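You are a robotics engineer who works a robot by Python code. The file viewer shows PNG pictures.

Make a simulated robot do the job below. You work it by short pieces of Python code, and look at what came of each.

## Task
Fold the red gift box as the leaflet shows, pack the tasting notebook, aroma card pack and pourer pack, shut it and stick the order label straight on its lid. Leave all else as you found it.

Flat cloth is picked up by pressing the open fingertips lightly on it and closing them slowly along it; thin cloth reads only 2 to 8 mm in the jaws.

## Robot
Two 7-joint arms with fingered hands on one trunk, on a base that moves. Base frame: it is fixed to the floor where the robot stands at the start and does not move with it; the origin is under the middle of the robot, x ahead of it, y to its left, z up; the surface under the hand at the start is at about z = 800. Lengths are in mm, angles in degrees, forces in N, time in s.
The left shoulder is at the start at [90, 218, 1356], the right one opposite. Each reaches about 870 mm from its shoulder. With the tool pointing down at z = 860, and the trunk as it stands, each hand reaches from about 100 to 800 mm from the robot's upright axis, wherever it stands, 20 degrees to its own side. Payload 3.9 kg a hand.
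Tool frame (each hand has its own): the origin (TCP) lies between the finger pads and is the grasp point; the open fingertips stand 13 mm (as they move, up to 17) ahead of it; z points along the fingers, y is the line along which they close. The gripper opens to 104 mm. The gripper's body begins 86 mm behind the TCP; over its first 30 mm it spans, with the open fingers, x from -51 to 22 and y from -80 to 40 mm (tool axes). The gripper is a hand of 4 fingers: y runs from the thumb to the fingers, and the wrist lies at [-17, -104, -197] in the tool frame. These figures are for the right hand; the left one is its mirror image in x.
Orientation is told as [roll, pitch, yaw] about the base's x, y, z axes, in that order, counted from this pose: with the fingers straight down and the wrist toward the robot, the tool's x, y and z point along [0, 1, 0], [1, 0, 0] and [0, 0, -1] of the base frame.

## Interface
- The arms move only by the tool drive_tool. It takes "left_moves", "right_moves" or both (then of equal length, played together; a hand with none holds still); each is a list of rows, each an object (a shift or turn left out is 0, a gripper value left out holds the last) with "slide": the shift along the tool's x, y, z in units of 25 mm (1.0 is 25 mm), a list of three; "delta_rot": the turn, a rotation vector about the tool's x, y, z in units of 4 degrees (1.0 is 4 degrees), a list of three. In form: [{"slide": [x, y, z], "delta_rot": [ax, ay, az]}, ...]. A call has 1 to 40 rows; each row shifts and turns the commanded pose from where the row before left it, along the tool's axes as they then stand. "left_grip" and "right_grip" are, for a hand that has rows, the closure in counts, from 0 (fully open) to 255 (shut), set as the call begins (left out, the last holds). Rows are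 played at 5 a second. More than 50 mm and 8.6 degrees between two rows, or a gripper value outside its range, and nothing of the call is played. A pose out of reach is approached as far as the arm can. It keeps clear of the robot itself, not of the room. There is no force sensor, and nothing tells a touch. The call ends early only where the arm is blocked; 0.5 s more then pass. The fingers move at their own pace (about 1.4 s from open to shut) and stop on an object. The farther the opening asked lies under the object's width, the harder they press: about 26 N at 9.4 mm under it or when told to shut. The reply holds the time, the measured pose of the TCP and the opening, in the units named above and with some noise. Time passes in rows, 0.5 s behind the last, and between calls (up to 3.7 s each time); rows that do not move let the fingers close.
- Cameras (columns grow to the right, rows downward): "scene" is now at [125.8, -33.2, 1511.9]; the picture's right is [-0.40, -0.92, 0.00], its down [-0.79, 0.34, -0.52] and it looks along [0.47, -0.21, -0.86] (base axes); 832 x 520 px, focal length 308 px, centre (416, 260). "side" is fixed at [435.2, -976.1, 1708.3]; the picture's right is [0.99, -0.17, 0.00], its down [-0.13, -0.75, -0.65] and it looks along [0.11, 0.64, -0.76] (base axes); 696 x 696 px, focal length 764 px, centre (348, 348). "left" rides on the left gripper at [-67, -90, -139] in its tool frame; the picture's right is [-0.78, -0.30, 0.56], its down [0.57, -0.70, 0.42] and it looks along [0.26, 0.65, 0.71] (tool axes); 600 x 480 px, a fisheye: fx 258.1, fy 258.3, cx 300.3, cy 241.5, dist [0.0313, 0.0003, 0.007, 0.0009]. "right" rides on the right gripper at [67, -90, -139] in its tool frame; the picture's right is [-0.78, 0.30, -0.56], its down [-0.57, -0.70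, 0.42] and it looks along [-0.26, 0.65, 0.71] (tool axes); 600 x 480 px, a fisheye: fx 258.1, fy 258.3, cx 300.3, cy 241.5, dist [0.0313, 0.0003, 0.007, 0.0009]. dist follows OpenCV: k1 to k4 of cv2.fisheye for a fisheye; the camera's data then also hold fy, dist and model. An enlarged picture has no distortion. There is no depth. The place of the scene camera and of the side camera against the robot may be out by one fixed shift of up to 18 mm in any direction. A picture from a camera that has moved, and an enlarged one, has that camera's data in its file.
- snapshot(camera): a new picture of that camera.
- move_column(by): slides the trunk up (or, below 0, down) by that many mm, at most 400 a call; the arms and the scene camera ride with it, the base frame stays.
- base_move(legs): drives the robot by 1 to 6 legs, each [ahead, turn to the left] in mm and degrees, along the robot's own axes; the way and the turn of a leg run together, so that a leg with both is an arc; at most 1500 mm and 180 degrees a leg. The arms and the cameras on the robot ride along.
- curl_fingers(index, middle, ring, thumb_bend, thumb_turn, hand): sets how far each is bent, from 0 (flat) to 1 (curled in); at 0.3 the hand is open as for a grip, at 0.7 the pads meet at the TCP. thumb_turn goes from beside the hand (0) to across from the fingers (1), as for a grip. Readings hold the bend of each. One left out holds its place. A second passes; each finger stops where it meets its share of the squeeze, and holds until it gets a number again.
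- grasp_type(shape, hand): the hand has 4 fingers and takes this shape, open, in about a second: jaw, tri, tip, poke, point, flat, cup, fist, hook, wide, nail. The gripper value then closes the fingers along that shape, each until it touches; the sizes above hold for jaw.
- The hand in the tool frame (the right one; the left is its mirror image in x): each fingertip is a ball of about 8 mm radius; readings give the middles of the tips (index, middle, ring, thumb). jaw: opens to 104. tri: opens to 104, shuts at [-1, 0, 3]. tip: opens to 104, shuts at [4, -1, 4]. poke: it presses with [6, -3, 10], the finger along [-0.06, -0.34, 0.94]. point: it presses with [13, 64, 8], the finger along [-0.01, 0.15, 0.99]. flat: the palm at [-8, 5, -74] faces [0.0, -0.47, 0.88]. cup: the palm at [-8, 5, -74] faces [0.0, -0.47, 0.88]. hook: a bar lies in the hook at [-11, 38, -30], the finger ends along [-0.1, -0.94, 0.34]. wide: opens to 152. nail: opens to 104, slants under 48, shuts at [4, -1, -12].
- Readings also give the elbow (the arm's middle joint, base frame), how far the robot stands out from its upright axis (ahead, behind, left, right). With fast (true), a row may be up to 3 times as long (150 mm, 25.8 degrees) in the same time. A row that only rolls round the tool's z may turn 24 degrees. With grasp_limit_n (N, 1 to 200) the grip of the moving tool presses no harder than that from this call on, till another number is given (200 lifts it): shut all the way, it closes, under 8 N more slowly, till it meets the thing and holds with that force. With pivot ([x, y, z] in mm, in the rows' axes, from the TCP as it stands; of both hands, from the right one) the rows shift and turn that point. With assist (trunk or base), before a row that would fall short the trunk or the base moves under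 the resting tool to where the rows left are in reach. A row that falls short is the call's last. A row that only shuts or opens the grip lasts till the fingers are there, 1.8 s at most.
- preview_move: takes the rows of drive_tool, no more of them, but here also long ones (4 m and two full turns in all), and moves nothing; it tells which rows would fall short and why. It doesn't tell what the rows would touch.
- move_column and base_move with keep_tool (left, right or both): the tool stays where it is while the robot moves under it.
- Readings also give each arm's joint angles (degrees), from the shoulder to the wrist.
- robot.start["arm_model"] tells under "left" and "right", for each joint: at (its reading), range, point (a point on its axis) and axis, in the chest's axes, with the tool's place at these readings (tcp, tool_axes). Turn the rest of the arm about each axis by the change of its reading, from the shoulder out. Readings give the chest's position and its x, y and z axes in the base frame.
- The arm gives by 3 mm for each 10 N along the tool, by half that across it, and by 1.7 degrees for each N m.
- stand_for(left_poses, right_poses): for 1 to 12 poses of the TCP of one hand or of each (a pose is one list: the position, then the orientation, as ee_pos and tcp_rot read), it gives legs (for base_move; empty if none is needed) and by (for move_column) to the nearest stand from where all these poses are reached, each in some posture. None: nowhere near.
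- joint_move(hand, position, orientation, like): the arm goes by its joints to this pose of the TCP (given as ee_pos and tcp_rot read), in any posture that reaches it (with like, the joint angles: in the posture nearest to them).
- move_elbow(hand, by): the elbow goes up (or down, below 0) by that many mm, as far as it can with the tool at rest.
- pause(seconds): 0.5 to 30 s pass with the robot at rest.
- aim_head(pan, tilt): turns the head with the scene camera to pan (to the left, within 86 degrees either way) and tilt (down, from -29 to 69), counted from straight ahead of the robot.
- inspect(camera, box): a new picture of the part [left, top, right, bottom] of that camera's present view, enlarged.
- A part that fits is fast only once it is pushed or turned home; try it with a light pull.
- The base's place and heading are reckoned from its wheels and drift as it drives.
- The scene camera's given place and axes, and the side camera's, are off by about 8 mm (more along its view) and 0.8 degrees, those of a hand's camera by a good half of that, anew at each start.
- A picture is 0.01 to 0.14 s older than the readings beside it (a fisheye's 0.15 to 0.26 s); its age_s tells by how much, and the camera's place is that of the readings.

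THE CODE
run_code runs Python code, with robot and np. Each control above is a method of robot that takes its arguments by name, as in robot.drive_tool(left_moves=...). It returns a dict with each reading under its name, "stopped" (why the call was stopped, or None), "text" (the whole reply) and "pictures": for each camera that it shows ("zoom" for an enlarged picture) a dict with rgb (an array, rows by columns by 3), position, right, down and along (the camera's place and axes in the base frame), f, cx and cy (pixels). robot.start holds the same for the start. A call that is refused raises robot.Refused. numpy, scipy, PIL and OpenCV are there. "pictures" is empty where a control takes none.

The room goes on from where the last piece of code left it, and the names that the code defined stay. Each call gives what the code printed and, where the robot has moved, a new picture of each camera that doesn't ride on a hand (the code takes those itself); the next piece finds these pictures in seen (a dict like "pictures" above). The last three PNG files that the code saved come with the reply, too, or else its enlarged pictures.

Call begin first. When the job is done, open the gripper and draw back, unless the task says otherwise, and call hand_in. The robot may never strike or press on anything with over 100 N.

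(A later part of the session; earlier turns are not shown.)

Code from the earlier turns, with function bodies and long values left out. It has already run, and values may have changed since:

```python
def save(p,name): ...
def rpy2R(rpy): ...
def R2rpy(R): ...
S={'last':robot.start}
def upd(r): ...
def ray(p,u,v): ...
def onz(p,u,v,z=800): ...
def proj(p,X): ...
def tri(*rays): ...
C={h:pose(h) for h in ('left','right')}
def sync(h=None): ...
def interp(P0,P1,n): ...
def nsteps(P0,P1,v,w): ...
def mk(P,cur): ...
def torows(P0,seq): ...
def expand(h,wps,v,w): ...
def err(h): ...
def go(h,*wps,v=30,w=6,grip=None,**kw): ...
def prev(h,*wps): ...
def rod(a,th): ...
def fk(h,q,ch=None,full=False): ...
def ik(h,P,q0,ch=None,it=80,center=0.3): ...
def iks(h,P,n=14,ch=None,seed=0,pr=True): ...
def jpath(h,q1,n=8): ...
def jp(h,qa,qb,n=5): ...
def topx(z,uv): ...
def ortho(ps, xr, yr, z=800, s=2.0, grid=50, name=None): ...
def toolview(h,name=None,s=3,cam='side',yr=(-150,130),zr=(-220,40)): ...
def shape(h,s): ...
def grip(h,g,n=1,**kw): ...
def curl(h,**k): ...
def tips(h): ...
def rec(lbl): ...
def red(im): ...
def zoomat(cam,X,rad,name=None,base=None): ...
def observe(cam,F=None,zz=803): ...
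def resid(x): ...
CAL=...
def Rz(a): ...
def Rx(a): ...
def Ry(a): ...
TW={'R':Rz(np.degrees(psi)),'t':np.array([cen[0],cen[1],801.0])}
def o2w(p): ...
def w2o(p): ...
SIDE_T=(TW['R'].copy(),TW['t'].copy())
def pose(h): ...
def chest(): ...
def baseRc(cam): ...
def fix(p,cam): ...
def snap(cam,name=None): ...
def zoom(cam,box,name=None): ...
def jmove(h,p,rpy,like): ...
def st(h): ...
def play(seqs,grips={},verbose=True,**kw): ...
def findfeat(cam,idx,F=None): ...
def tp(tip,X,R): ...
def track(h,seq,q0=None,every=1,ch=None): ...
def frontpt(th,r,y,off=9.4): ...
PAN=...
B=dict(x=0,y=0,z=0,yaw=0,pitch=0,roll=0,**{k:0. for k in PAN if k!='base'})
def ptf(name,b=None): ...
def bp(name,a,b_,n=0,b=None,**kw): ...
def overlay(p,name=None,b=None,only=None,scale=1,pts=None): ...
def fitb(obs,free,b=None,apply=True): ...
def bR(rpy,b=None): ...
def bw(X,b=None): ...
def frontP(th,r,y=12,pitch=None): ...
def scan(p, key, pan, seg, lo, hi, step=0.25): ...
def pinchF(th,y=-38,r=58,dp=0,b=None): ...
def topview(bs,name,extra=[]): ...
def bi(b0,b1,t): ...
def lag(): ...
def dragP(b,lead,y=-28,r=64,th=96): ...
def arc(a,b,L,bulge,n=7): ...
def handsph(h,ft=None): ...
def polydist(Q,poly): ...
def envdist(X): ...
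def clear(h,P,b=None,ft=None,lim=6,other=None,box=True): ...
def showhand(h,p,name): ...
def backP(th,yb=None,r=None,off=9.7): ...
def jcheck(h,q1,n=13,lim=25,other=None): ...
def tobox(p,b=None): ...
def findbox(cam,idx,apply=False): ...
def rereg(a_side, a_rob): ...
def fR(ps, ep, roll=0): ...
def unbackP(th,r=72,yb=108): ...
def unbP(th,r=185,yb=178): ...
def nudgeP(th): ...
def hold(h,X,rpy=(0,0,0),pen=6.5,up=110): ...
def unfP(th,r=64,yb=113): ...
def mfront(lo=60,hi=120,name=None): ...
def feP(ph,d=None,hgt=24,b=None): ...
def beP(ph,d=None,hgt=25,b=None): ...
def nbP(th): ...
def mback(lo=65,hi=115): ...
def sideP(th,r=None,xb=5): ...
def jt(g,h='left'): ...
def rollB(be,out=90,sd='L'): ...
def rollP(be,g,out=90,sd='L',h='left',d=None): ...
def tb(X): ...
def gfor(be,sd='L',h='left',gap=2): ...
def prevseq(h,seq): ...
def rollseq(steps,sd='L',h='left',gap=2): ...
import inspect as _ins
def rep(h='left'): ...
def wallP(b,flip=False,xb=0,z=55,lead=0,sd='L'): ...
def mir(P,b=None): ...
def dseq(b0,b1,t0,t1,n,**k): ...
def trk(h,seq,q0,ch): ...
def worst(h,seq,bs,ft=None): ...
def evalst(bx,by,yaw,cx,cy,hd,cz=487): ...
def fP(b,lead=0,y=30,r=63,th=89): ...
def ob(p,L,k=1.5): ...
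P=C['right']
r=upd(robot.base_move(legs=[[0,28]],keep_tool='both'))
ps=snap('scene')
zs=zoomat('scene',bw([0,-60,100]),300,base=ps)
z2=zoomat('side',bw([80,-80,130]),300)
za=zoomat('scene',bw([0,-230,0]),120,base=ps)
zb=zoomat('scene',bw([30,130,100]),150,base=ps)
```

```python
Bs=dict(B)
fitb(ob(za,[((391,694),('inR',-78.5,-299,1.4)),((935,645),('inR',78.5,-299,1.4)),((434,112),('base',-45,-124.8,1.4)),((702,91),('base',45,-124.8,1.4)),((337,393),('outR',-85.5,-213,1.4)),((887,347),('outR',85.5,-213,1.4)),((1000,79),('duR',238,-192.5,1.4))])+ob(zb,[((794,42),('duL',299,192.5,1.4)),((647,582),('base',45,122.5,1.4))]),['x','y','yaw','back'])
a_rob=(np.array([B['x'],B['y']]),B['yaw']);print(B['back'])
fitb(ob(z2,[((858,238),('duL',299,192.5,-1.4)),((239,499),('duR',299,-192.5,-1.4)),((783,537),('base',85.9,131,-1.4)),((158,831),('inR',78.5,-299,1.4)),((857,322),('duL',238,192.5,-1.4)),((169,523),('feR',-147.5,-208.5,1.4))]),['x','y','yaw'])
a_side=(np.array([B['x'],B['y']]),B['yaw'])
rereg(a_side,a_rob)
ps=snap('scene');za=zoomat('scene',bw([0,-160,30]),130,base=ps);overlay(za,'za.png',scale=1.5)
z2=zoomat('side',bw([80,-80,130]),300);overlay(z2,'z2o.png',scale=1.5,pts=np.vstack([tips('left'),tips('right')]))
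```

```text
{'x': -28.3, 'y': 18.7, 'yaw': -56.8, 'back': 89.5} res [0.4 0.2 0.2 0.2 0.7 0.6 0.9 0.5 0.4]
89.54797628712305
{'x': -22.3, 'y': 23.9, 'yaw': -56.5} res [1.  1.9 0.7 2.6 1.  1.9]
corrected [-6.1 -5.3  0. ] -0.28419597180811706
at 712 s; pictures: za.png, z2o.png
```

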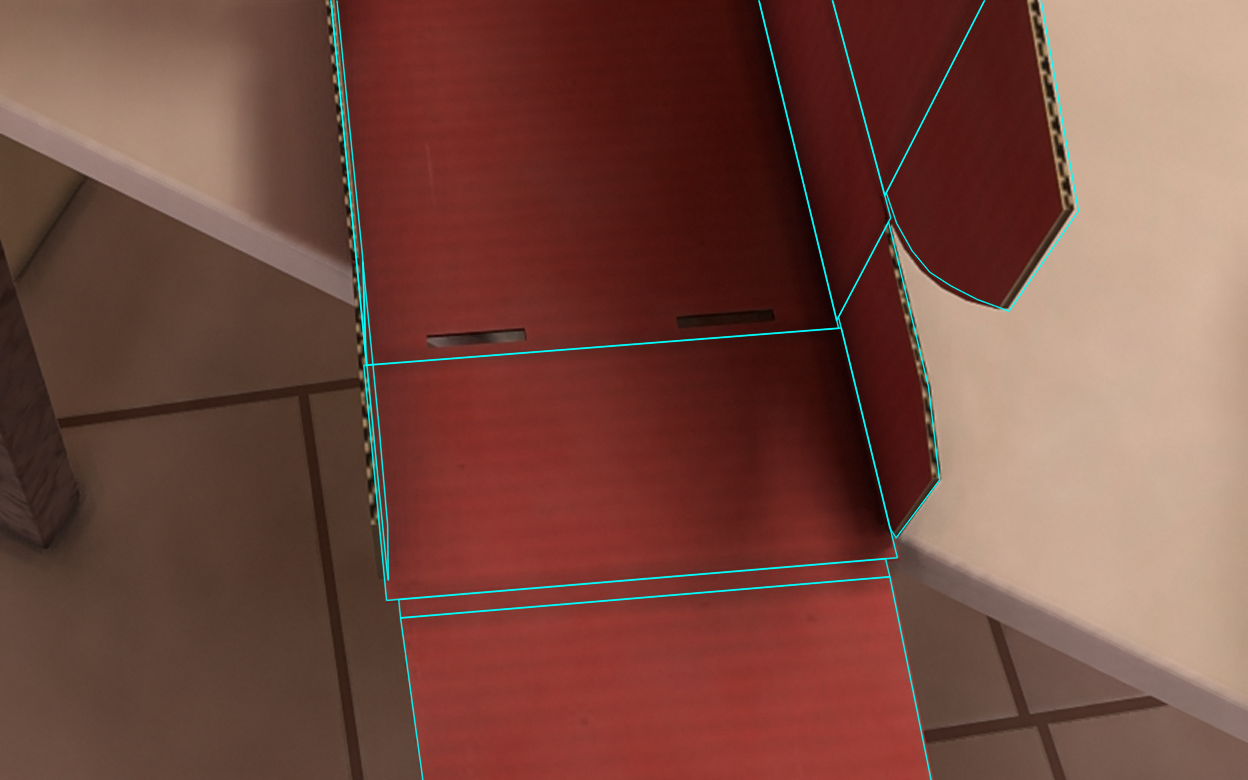

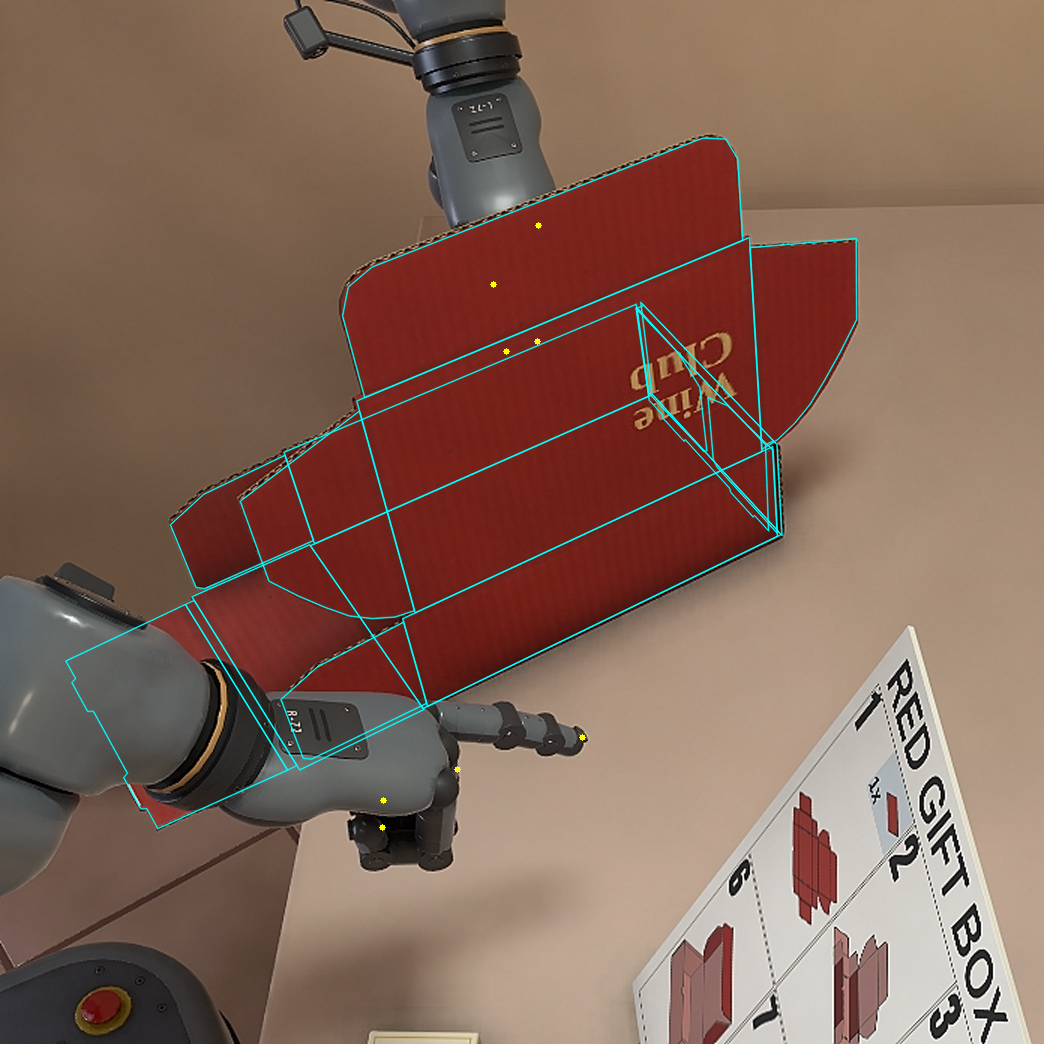

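```python
pl=snap('left');zl=zoomat('left',bw([-10,-90,20]),130,base=pl);overlay(zl,'zl.png',scale=1.5,pts=np.vstack([tips('left'),[bw([x,-124.8,2.8]) for x in (-61,-29,29,61)]]))
pr=snap('right');zr=zoomat('right',bw([85,-100,60]),150,base=pr)
if zr is not None: overlay(zr,'zr.png',scale=1.5)
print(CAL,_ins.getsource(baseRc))
```

```text
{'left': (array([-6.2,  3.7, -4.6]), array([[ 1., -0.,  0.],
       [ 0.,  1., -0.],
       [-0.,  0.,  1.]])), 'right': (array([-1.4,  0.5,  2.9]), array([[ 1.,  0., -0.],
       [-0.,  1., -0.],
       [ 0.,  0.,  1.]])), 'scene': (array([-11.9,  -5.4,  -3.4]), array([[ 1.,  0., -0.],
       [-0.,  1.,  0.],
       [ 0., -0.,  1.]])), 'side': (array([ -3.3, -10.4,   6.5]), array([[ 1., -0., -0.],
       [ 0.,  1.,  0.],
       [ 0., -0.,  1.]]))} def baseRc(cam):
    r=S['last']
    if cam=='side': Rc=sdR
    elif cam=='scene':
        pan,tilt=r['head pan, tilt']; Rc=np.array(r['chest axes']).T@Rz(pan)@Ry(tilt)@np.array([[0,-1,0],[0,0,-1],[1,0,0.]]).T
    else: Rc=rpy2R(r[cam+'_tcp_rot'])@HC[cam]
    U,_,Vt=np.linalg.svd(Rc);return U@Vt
at 712 s; pictures: zl.png, zr.png
```

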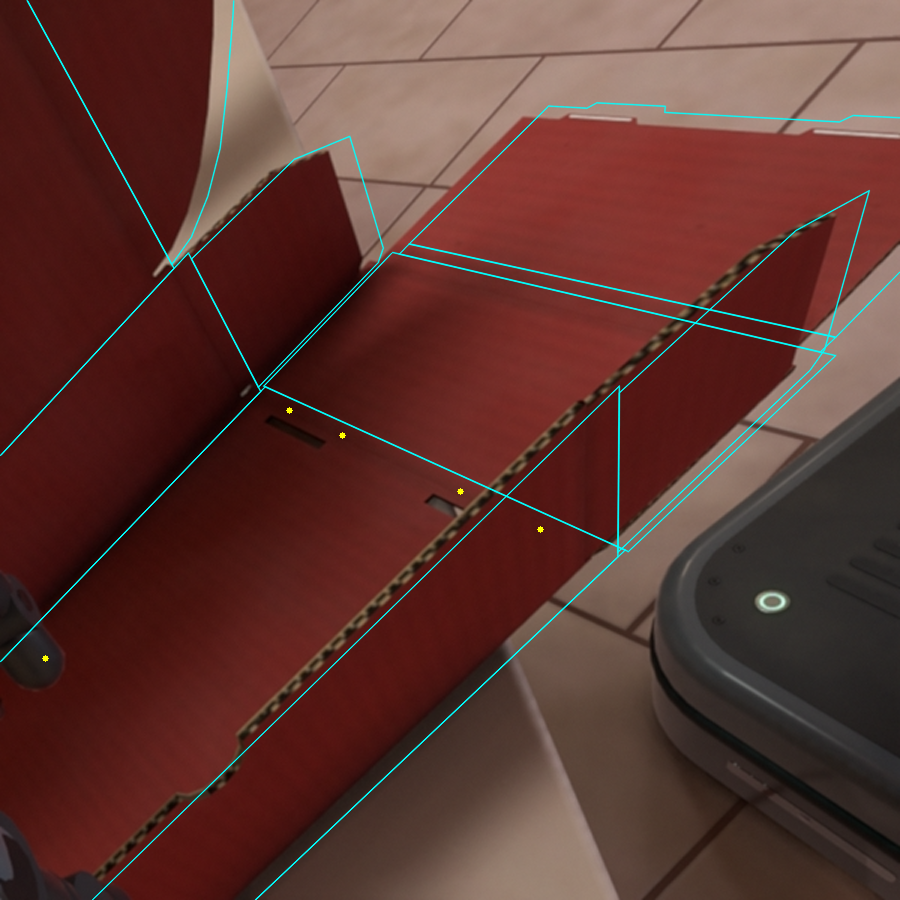

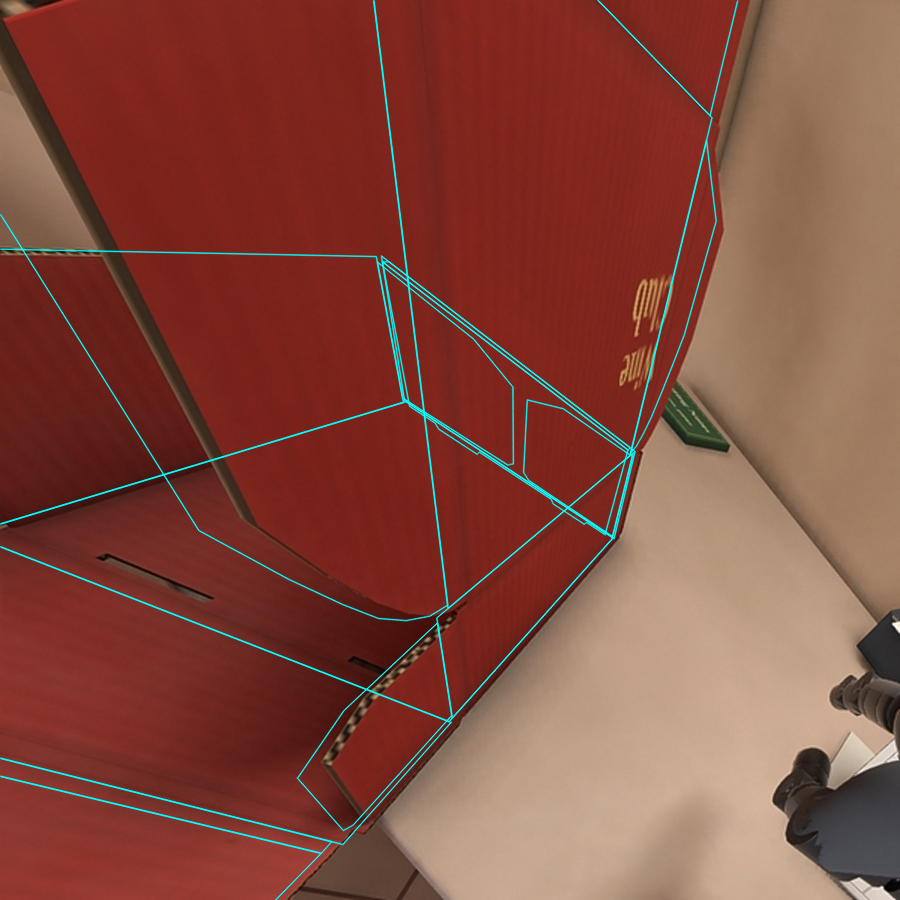

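```python
fitb(ob(zl,[((524,117),('inR',78.5,-299,1.4)),((295,431),('base',45,-124.8,1.4)),((328,152),('beR',147.5,-208.5,1.4)),((835,215),('feR',-147.5,-208.5,-1.4)),((796,367),('outR',-85.5,-213,1.4)),((602,118),('inR',45,-301,1.4))])+ob(zr,[((155,577),('base',-45,-124.8,1.4)),((324,763),('beR',147.5,-208.5,1.4)),((250,521),('duR',238,-192.5,0)),((724,229),('duL',238,192.5,-1.4)),((619,540),('base',85.9,131,-1.4))]),['x','y','yaw','front','back'])
print(a_side,a_rob)
```

```text
{'x': -13.1, 'y': 25.6, 'yaw': -56.4, 'front': 87.3, 'back': 90.1} res [ 0.3  1.6  0.5  0.2  0.8  0.5  1.2  0.8  0.8 60.3  2.3]
(array([-22.3,  23.9]), -56.49841949282406) (array([-28.3,  18.7]), -56.78261546463218)
at 712 s; pictures: none, as the robot has not moved
```

```python
fitb(ob(zl,[((524,117),('inR',78.5,-299,1.4)),((295,431),('base',45,-124.8,1.4)),((328,152),('beR',147.5,-208.5,1.4)),((835,215),('feR',-147.5,-208.5,-1.4)),((796,367),('outR',-85.5,-213,1.4)),((602,118),('inR',45,-301,1.4))])+ob(zr,[((155,577),('base',-45,-124.8,1.4)),((324,763),('beR',147.5,-208.5,1.4)),((250,521),('duR',238,-192.5,0)),((619,540),('base',85.9,131,-1.4))]),['x','y','yaw','front','back'])
a_hand=(np.array([B['x'],B['y']]),B['yaw'])
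rereg(a_side,a_hand)
B.update(x=float(a_side[0][0]),y=float(a_side[0][1]),yaw=float(a_side[1]))
# split the head camera's shift into a floor-fixed part and a mount part
Rc0=Rz(-8.5)@Ry(55)@np.array([[0,-1,0],[0,0,-1],[1,0,0.]]).T
s0=Rc0@CAL['scene'][0];print('s0',s0,'side',baseRc('side')@CAL['side'][0])
d=np.r_[a_hand[0]-a_side[0],0];print('needed correction (W)',d,'odom',TW['R']@d)
M=(np.eye(3)-Rz(28))[:2,:2];print('s_w',np.linalg.solve(M,(TW['R']@d)[:2]))
```

```text
{'x': -13.7, 'y': 25.1, 'yaw': -56.3, 'front': 87.3, 'back': 90.2} res [0.2 0.9 0.9 0.4 0.7 0.4 1.  0.  0.4 1.8]
corrected [8.7 1.3 0. ] 0.1903858929468143
s0 [ 4.2 11.4  5.9] side [-1.2 12.5  1.8]
needed correction (W) [8.6 1.2 0. ] odom [ 8.7 -0.1  0. ]
s_w [ 4.6 17.3]
at 712 s; pictures: none, as the robot has not moved
```

```python
SW=np.array([4.6,17.3,0.]);CAL['scene']=(Rc0.T@(s0-SW),CAL['scene'][1])
def fix(p,cam):
    p=dict(p);Rc=baseRc(cam);t,dR=CAL[cam];M=Rc@dR@Rc.T
    Rw,tw=SIDE_T if cam=='side' else (TW['R'],TW['t'])
    p['position']=(np.array(p['position'])+Rc@t+(SW if cam=='scene' else 0)-tw)@Rw
    for k in('right','down','along'): p[k]=Rw.T@M@np.array(p[k])
    return p
ps=snap('scene');za=zoomat('scene',bw([0,-100,60]),220,base=ps);overlay(za,'za.png',scale=1.5,pts=np.vstack([tips('left'),tips('right')]))
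print(B,chest()[0]);st('left');st('right')
```

```text
{'x': -22.325371169584777, 'y': 23.854588159591042, 'z': 0.0, 'yaw': -56.49841949282406, 'pitch': 0.0, 'roll': 0.0, 'front': 87.27653002856218, 'back': 90.20671475841966, 'lid': 0.0, 'tuck': 0.0, 'feL': 90.0, 'beL': 90.0, 'outL': 90.0, 'spL': 90.0, 'inL': 90.0, 'duL': 0.0, 'feR': 0.0, 'beR': 0.0, 'outR': 0.0, 'spR': 0.0, 'inR': 0.0, 'duR': 0.0} [-552.3 -177.   484.3]
left [-46.7 107.5 123.7] [ -0.6  -1.1 -69.7] err [0. 0. 0.] [0. 0. 0.] w 50.5 | q [88, 35, -123, 65, -6, 44, 77] elb [-364.  255.  498.] t 712.1
right [ -51.7 -306.8  119.4] [ 0.  -0.2 19.8] err [0. 0. 0.] [0. 0. 0.] w 49.8 | q [-38, 115, -19, 133, -11, -33, 123] elb [-232. -568.  581.] t 712.1
at 712 s; pictures: za.png
```

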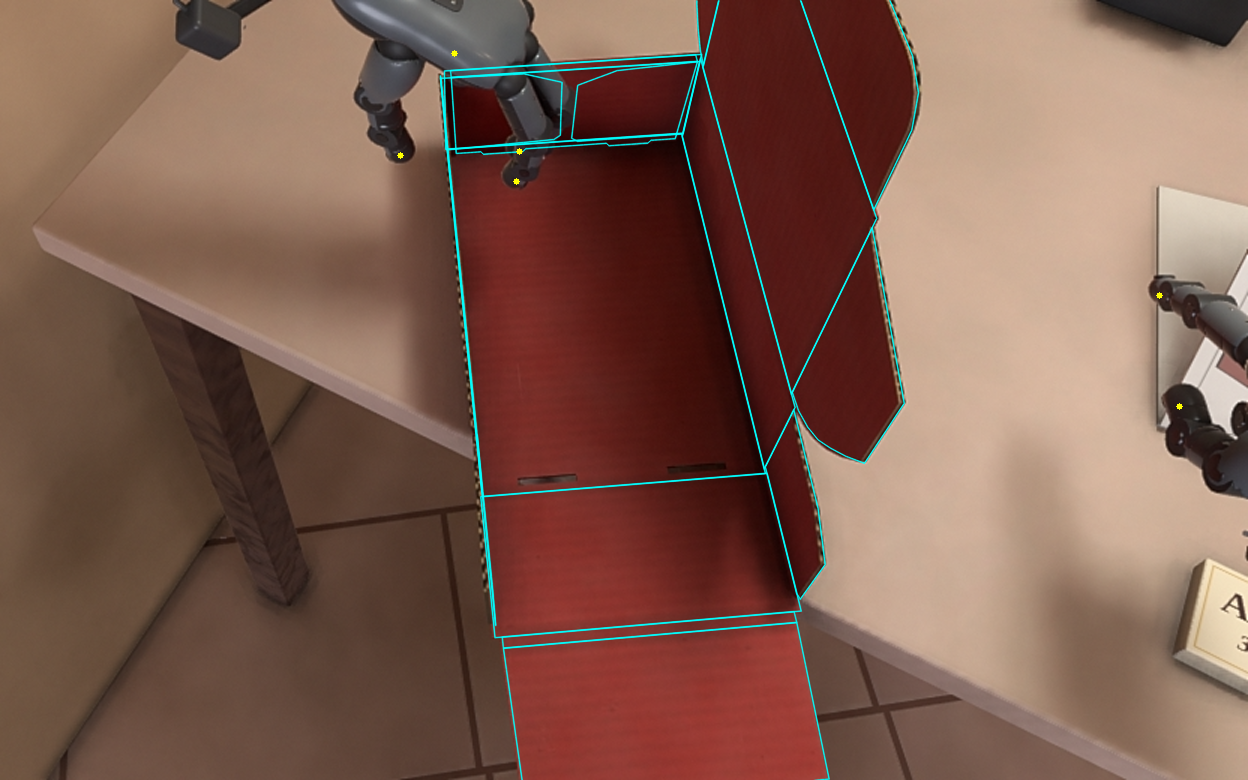

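```python
shape('left','jaw');curl('left',index=0.3,middle=0.3,ring=0.3,thumb_bend=0.5)
upd(robot.pause(seconds=1))
FTL=np.array(S['last']['left_fingertips']);FTR=np.array(S['last']['right_fingertips']);print(FTL)
for x in (5,8,11,14):
    print(x,clear('left',(bw([x,-56,13]),bR([0,0,0])),b=dict(B,back=87),ft=FTL,lim=5),clear('left',(bw([x,-56,110]),bR([0,0,0])),b=dict(B,back=90),ft=FTL,lim=5))
Bb=dict(B,back=87)
Pa=mir(beP(-25,b=Bb))
W=[(Pa[0]+[0,0,40],Pa[1]),Pa]
seq=expand('right',W,30,6)+[mir(beP(a,b=Bb)) for a in range(-20,121,10)]
track('right',seq,every=3)
Hp=(bw([9,-56,13]),bR([0,0,0]))
for a in range(-20,121,20): print(a,clear('right',mir(beP(a,b=Bb)),b=dict(Bb,beR=max(a,0)),ft=FTR,other=('left',Hp,FTL),lim=8))
```

```text
[[-11.7  57.7   4. ]
 [ 10.4  60.    3.9]
 [ 35.   59.9  -0.2]
 [ -2.2 -35.4   2.9]]
5 {'idxtip/table': 1, 'midtip/table': 1, 'ringtip/table': 5, 'thtip/table': 2, 'idxtip/base': -2, 'midtip/base': -2, 'ringtip/base': 2, 'thtip/base': -1} {'mid/lid': 4}
8 {'idxtip/table': 1, 'midtip/table': 1, 'ringtip/table': 5, 'thtip/table': 2, 'idxtip/base': -2, 'midtip/base': -2, 'ringtip/base': 2, 'thtip/base': -1, 'mid/back': 3, 'ring/back': 4} {'mid/lid': 1, 'ring/lid': 3}
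11 {'idxtip/table': 1, 'midtip/table': 1, 'ringtip/table': 5, 'thtip/table': 2, 'idxtip/base': -2, 'midtip/base': -2, 'ringtip/base': 2, 'thtip/base': -1, 'mid/back': 0, 'midtip/back': 4, 'ring/back': 1, 'ringtip/back': 4} {'mid/lid': -2, 'midtip/lid': 4, 'ring/lid': 0, 'ringtip/lid': 4}
14 {'idxtip/table': 1, 'midtip/table': 1, 'ringtip/table': 5, 'thtip/table': 2, 'idxtip/base': -2, 'midtip/base': -2, 'ringtip/base': 2, 'thtip/base': -1, 'idxtip/back': 3, 'mid/back': -3, 'midtip/back': 1, 'ring/back': -2, 'ringtip/back': 2} {'idx/lid': 5, 'idxtip/lid': 3, 'mid/lid': -5, 'midtip/lid': 1, 'ring/lid': -3, 'ringtip/lid': 1}
0 [-35. 108. -23. 132. -14. -30. 115.] e0 mg12 el [-246. -585.  553.] wr [-151. -365.  303.]
3 [-33.  96. -28. 126. -30. -18. 105.] e0 mg18 el [-271. -607.  503.] wr [-164. -381.  266.]
6 [-33.  84. -28. 119. -38.  -3.  90.] e0 mg25 el [-301. -617.  451.] wr [-168. -392.  228.]
9 [-27.  74. -35. 110. -37.   2.  78.] e0 mg34 el [-314. -610.  400.] wr [-168. -393.  175.]
12 [-27.  74. -39. 114. -35.  -4.  74.] e0 mg30 el [-315. -610.  398.] wr [-192. -376.  177.]
15 [-23.  71. -48. 121. -34. -20.  76.] e0 mg23 el [-315. -602.  378.] wr [-235. -332.  180.]
18 [-17.  65. -55. 123. -31. -35.  76.] e0 mg21 el [-312. -584.  343.] wr [-258. -283.  184.]
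21 [-15.  54. -56. 121. -31. -47.  77.] e0 mg23 el [-328. -556.  298.] wr [-271. -237.  180.]
24 [-14.  43. -55. 117. -33. -55.  78.] e0 mg27 el [-347. -524.  262.] wr [-272. -199.  176.]
-20 {}
0 {'idx/beR': 3, 'idxtip/beR': 0}
20 {'idx/beR': 4, 'idxtip/beR': 0}
40 {'idx/beR': 5, 'idxtip/beR': 1}
60 {'idx/beR': 6, 'idxtip/beR': 1}
80 {'idx/beR': 7, 'idxtip/beR': 1}
100 {'idx/beR': 7, 'idxtip/beR': 1}
120 {'idx/beR': 7, 'idxtip/beR': 1}
at 715 s; pictures: scene, side
```

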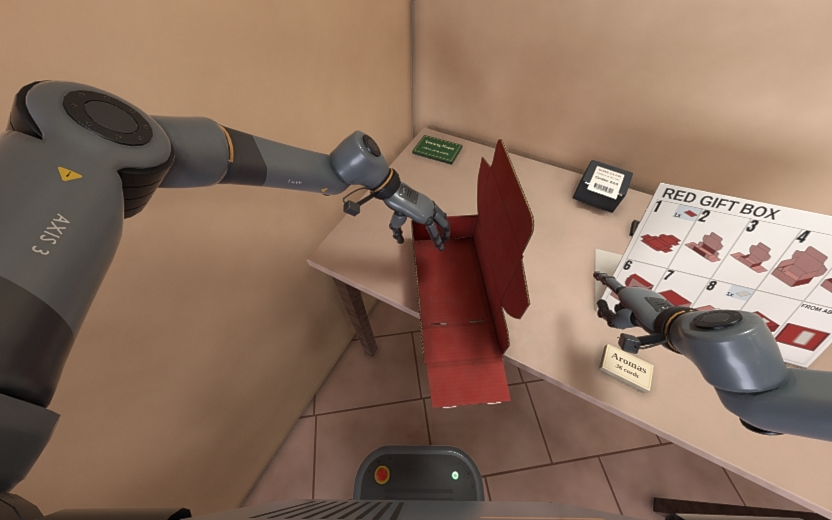

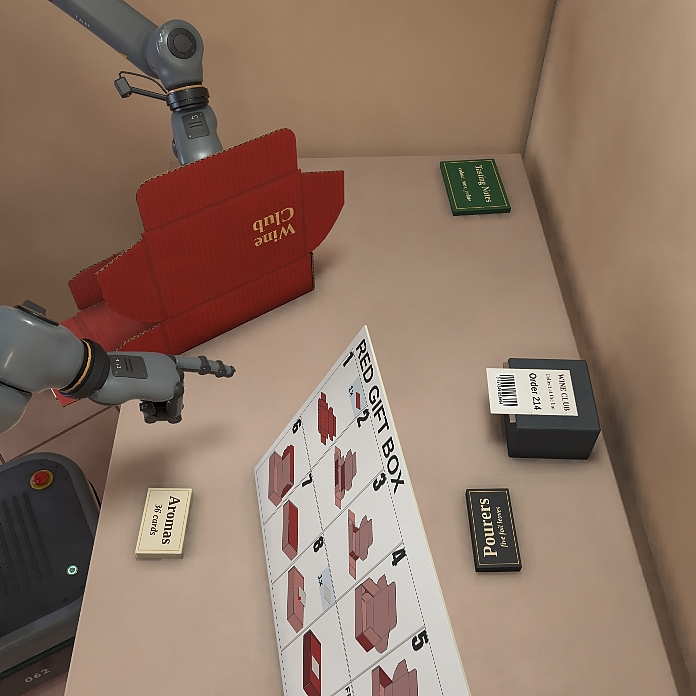

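```python
R0=bR([0,0,0])
W=[(bw([-10,-20,135]),R0),(bw([0,-56,110]),R0),(bw([2,-56,22]),R0),(bw([10,-56,20]),R0)]
seq=expand('left',W,25,6);track('left',seq,every=3)
print([clear('left',s,ft=FTL,lim=3) for s in seq])
go('left',*W[:2],v=30,verbose=False,grasp_limit_n=30);go('left',W[2],v=15,verbose=False);go('left',W[3],v=3,verbose=False);go('left',(bw([10,-56,8]),R0),v=5)
print(S['last']['left_fingertips'])
z2=zoomat('side',bw([80,-80,130]),300)
print('back',scan(z2,'back','tuck',[(406,90),(406,-90)],75,100,0.2))
overlay(z2,'z2o.png',scale=1.5)
```

```text
0 [  87.   36. -118.   68.  -13.   40.   85.] e0 mg29 el [-365.  257.  495.] wr [-72. 191. 322.]
3 [  89.   35. -115.   76.  -27.   27.  109.] e0 mg32 el [-358.  249.  503.] wr [-88. 117. 332.]
6 [  83.   32. -114.   78.  -33.   21.  113.] e0 mg33 el [-356.  244.  473.] wr [-112.   89.  285.]
9 [  72.   27. -110.   67.  -38.   22.  108.] e0 mg37 el [-360.  230.  410.] wr [-112.   88.  219.]
10 [  72.   25. -108.   65.  -39.   23.  110.] e0 mg39 el [-358.  224.  405.] wr [-107.   81.  217.]
[{}, {}, {}, {}, {}, {}, {}, {}, {}, {}, {'mid/back': -1, 'ring/back': 1}]
left [-62.5 -15.3  14.2] [  0.    0.1 -56.4] err [1.  0.1 6.2] [  0.    0.1 -56.4] w 78.7 | q [79, 22, -123, 69, -6, 16, 88] elb [-339.  207.  432.] t 720.6
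[[-12.1, 56.8, 3.1], [11.1, 58.8, 3.7], [35.0, 59.9, -0.2], [-3.8, -35.9, 2.3]]
back 89.80000000000021
at 721 s; pictures: scene, side, z2o.png
```

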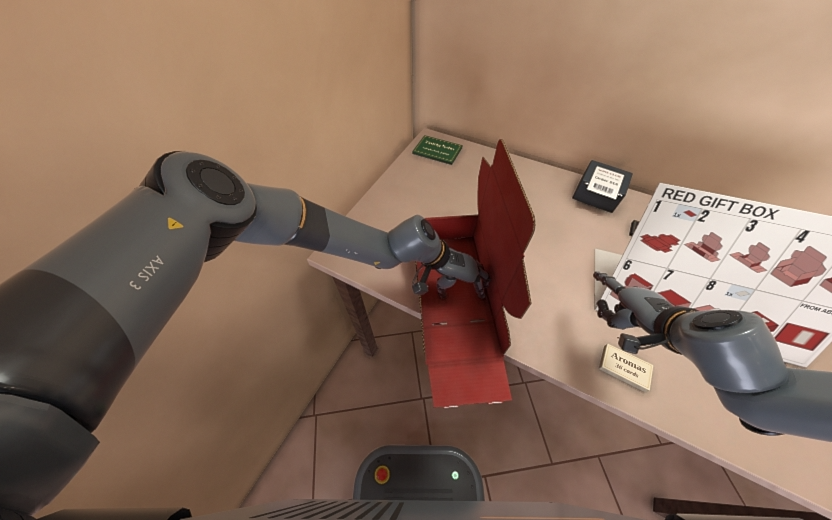

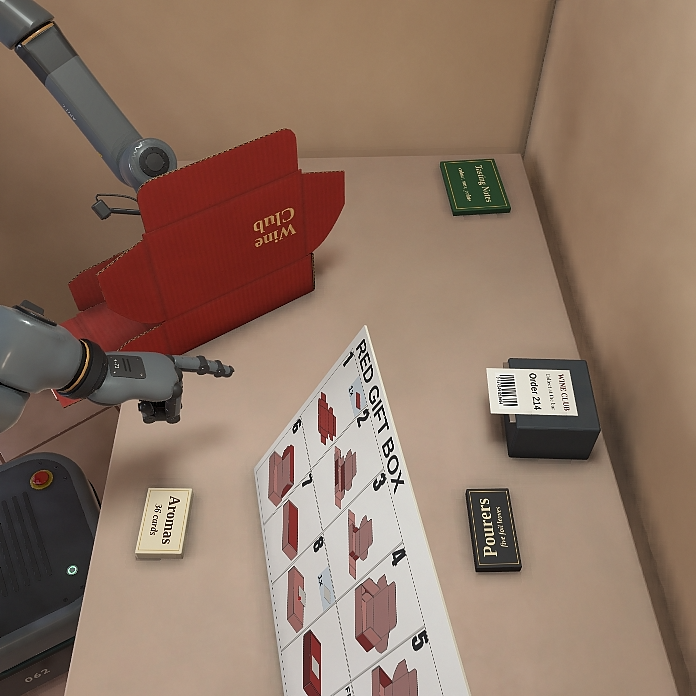

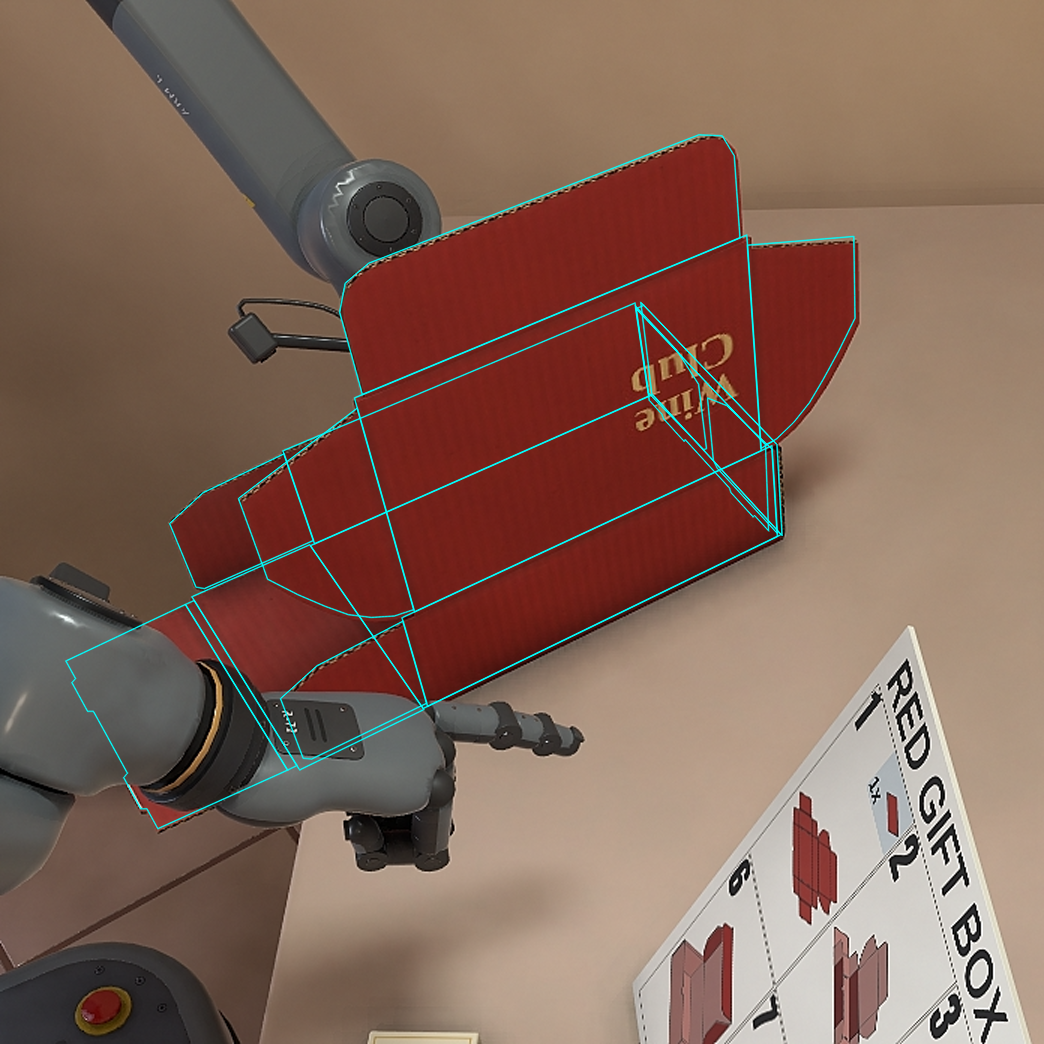

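```python
import types
for n,f in list(globals().items()):
    if isinstance(f,types.FunctionType) and f.__globals__ is globals():
        g=set(f.__code__.co_names)
        for c in f.__code__.co_consts:
            if isinstance(c,types.CodeType): g|=set(c.co_names)
        vs=[v for v in g if v in globals() and not isinstance(globals()[v],(types.FunctionType,types.ModuleType,type)) and v not in('robot',)]
        if vs: print(n,vs)
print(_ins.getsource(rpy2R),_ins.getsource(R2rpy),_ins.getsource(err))
```

```text
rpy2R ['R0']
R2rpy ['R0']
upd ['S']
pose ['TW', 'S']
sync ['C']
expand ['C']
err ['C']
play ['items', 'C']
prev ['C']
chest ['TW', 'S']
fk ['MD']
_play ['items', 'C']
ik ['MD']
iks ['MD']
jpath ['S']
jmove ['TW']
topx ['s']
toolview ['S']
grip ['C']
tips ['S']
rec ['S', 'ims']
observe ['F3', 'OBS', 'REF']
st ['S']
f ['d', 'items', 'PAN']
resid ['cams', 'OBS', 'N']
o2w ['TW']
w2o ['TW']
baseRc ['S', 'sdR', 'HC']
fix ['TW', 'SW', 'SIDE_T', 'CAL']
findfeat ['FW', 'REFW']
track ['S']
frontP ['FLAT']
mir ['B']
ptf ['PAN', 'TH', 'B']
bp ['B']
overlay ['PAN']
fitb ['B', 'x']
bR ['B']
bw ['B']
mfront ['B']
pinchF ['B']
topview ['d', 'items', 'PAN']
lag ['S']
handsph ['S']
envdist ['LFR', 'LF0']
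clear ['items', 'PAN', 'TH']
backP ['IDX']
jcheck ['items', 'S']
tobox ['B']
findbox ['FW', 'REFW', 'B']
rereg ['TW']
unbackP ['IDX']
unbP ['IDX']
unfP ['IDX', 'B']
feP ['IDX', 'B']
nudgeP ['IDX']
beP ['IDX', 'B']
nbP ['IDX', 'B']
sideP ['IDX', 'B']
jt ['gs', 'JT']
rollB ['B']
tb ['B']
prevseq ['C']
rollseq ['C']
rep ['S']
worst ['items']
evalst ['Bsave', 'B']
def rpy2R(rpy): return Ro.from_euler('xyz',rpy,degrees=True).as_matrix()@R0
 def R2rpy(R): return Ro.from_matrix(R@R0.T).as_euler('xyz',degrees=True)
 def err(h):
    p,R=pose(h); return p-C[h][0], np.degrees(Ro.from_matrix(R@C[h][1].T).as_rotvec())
at 721 s; pictures: none, as the robot has not moved
```

```python
R0=np.array([[0,1,0],[1,0,0],[0,0,-1.]]).T
st('left');st('right')
pl=snap('left');zl=zoomat('left',bw([60,-90,30]),100,base=pl);overlay(zl,'zl.png',scale=1.5,pts=np.vstack([tips('left'),[bw([x,-124.8,2.8]) for x in (-61,-29,29,61)]]))
pr=snap('right');zr=zoomat('right',bw([85,-170,40]),90,base=pr);overlay(zr,'zr.png',scale=1.5)
```

```text
left [-62.5 -15.3  14.2] [  0.    0.1 -56.4] err [1.  0.1 6.2] [0.1 0.1 0.1] w 78.7 | q [79, 22, -123, 69, -6, 16, 88] elb [-339.  207.  432.] t 720.6
right [ -51.9 -308.3  120.6] [ 0.  -0.3 19.8] err [-0.2 -1.4  1.2] [ 0.  -0.1  0. ] w 49.8 | q [-38, 115, -19, 133, -10, -33, 123] elb [-231. -565.  579.] t 720.6
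at 721 s; pictures: zl.png, zr.png
```

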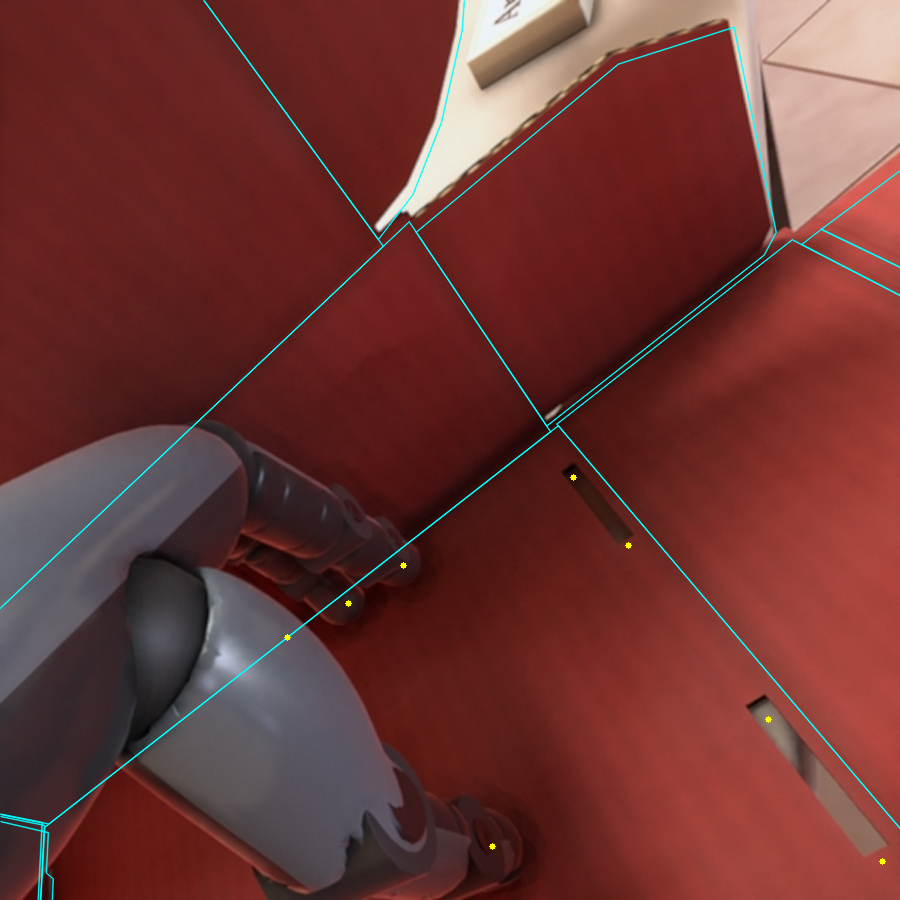

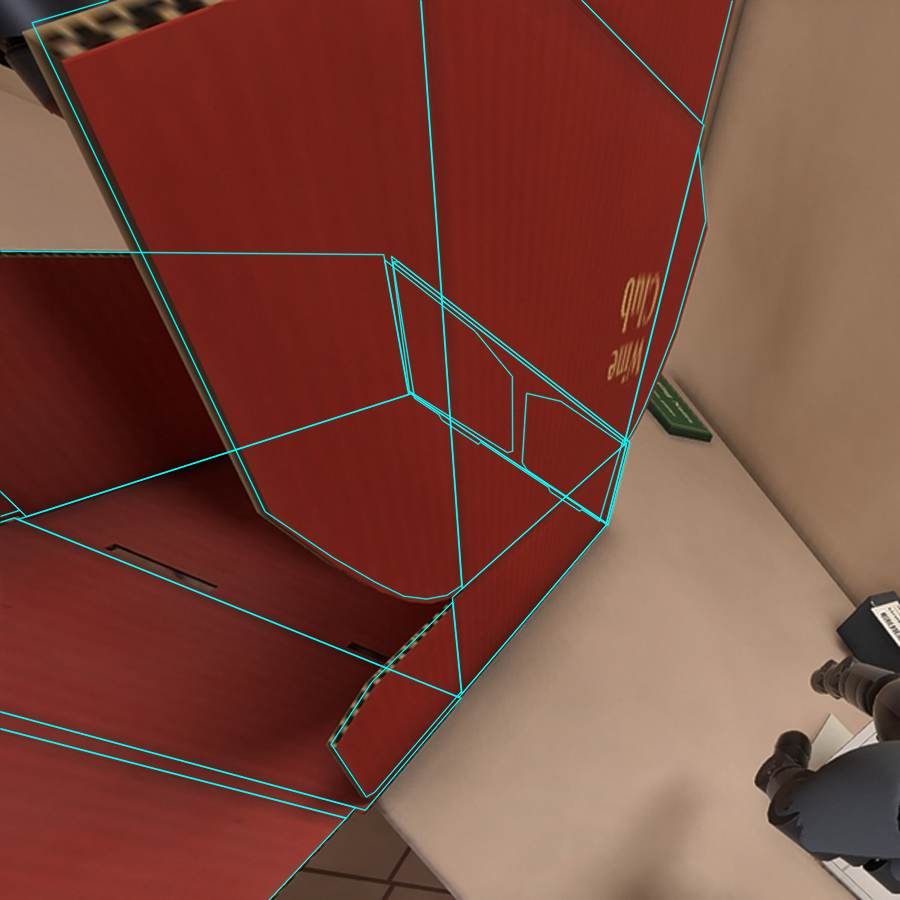

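```python
d=Rz(B['yaw'])@np.array([1.2,0,0]);B['x']+=d[0];B['y']+=d[1];B['back']=90
Pa=mir(beP(-20))
seq=expand('right',[(Pa[0]+[0,0,40],Pa[1]),Pa],25,6)
print([clear('right',s,ft=FTR,lim=10) for s in seq]);prevseq('right',seq+[mir(beP(a)) for a in range(-15,121,5)])
play({'right':seq})
for a0,a1 in ((-15,20),(25,50)):
    play({'right':[mir(beP(a)) for a in range(a0,a1+1,5)]})
pl=snap('left');zl=zoomat('left',bw([60,-130,30]),100,base=pl);overlay(zl,'zl.png',b=dict(B,beR=50),only=['beR','base','back','outR'])
```

```text
[{}, {}, {}, {}, {}, {}, {}, {}, {}, {}]
['every row is in reach', 'right fingertips at the last pose, as now bent (base frame): [[287.0, -136.0, 828.0], [197.0, -197.0, 847.0], [200.0, -216.0, 852.0], [225.0, -154.0, 822.0]]']
right [-137.1 -268.6   -5.9] [-0.  -6.  65.4] err [0.4 1.6 1.3] [ 0.   0.  -0.1] w 49.8 | q [-28, 74, -34, 110, -44, 2, 85] elb [-317. -612.  399.] t 723.6
right [-175.  -233.    -5.1] [ 0.1 -5.9 59.8] err [ 0.6 -1.   1.5] [ 0.3 -0.  -0. ] w 48.5 | q [-20, 76, -49, 117, -46, -14, 92] elb [-294. -602.  400.] t 726.1
right [-189.  -194.6   -5.8] [ 0.  -5.2 51.2] err [ 0.5 -1.3  0. ] [ 0.  -0.  -0.2] w 48.7 | q [-13, 71, -60, 122, -36, -31, 85] elb [-286. -586.  368.] t 727.8
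at 728 s; pictures: scene, side, zl.png
```

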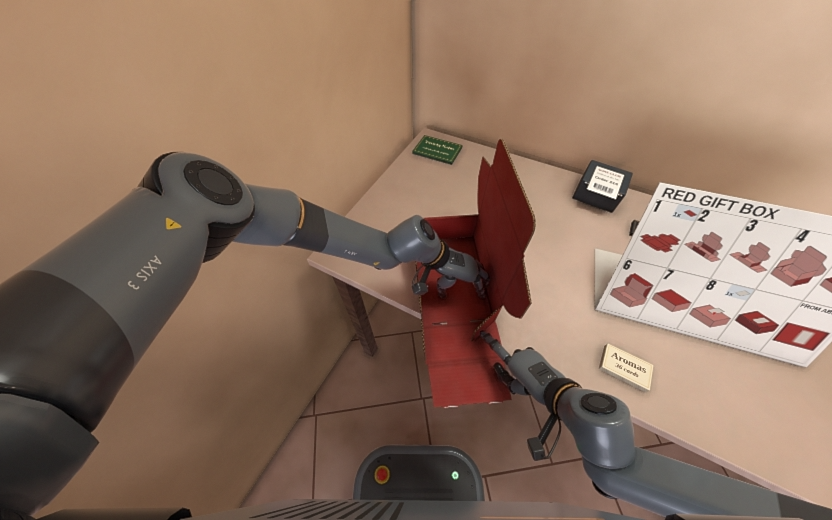

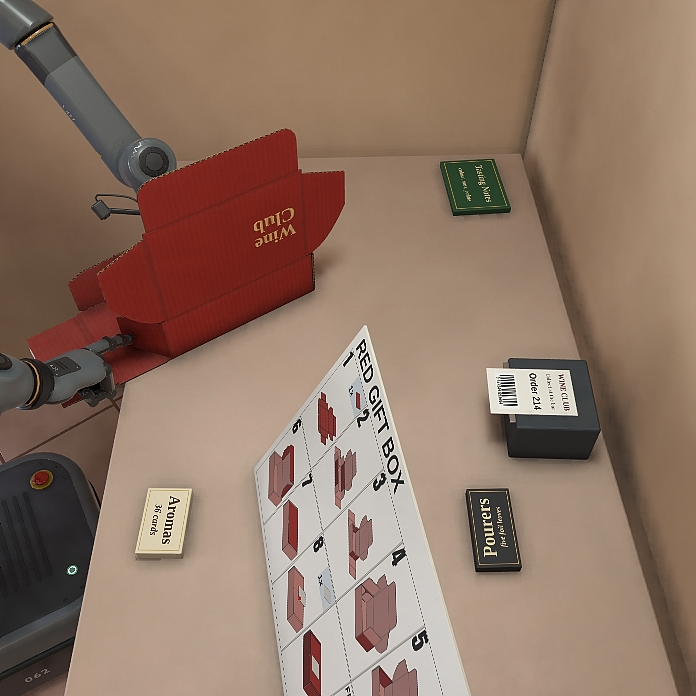

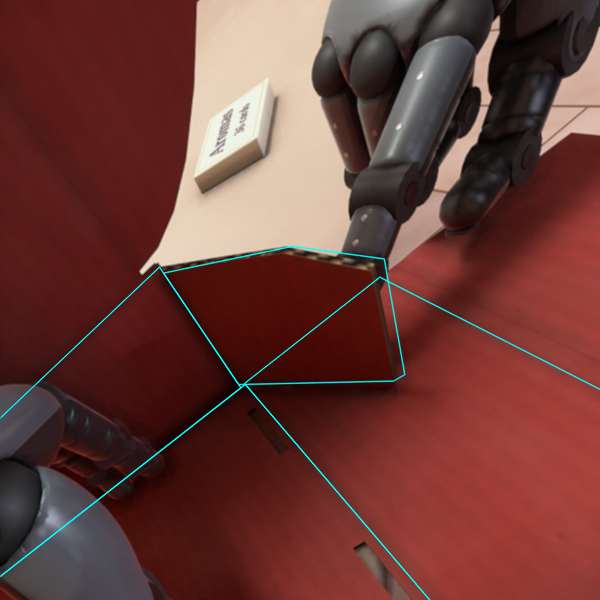

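```python
play({'right':[mir(beP(a)) for a in range(55,91,5)]})
e=np.linalg.norm(err('right')[0]);assert e<4,e
play({'right':[mir(beP(a)) for a in range(95,121,5)]})
upd(robot.pause(seconds=4))
pl=snap('left');zl=zoomat('left',bw([50,-110,30]),100,base=pl);overlay(zl,'zl.png',b=dict(B,beR=120),only=['beR','base','back','outR'])
play({'right':[mir(beP(a)) for a in range(110,59,-10)]})
upd(robot.pause(seconds=1))
pl=snap('left');zl=zoomat('left',bw([50,-110,30]),100,base=pl);overlay(zl,'zl2.png',b=dict(B,beR=90),only=['beR','base','back','outR'])
```

```text
right [-183.4 -147.    -6.4] [ 0.1 -6.1 38.6] err [ 0.7 -0.9  0.8] [ 0.1 -0.   0.1] w 50.8 | q [-9, 58, -62, 120, -32, -48, 84] elb [-300. -556.  310.] t 730.3
right [-165.5 -122.8   -8.7] [-0.  -7.2 28.6] err [2.3 0.  0.1] [ 0.1 -0.2  0.1] w 53.9 | q [-8, 48, -61, 117, -32, -57, 85] elb [-311. -526.  271.] t 732.2
right [-189.5 -183.    -6.7] [ 0.1 -5.4 48.6] err [ 0.8 -2.3 -1.1] [ 0.4 -0.2  0.1] w 49.5 | q [-12, 68, -61, 122, -34, -35, 84] elb [-290. -583.  353.] t 737.8
at 739 s; pictures: scene, side, zl.png, zl2.png
```

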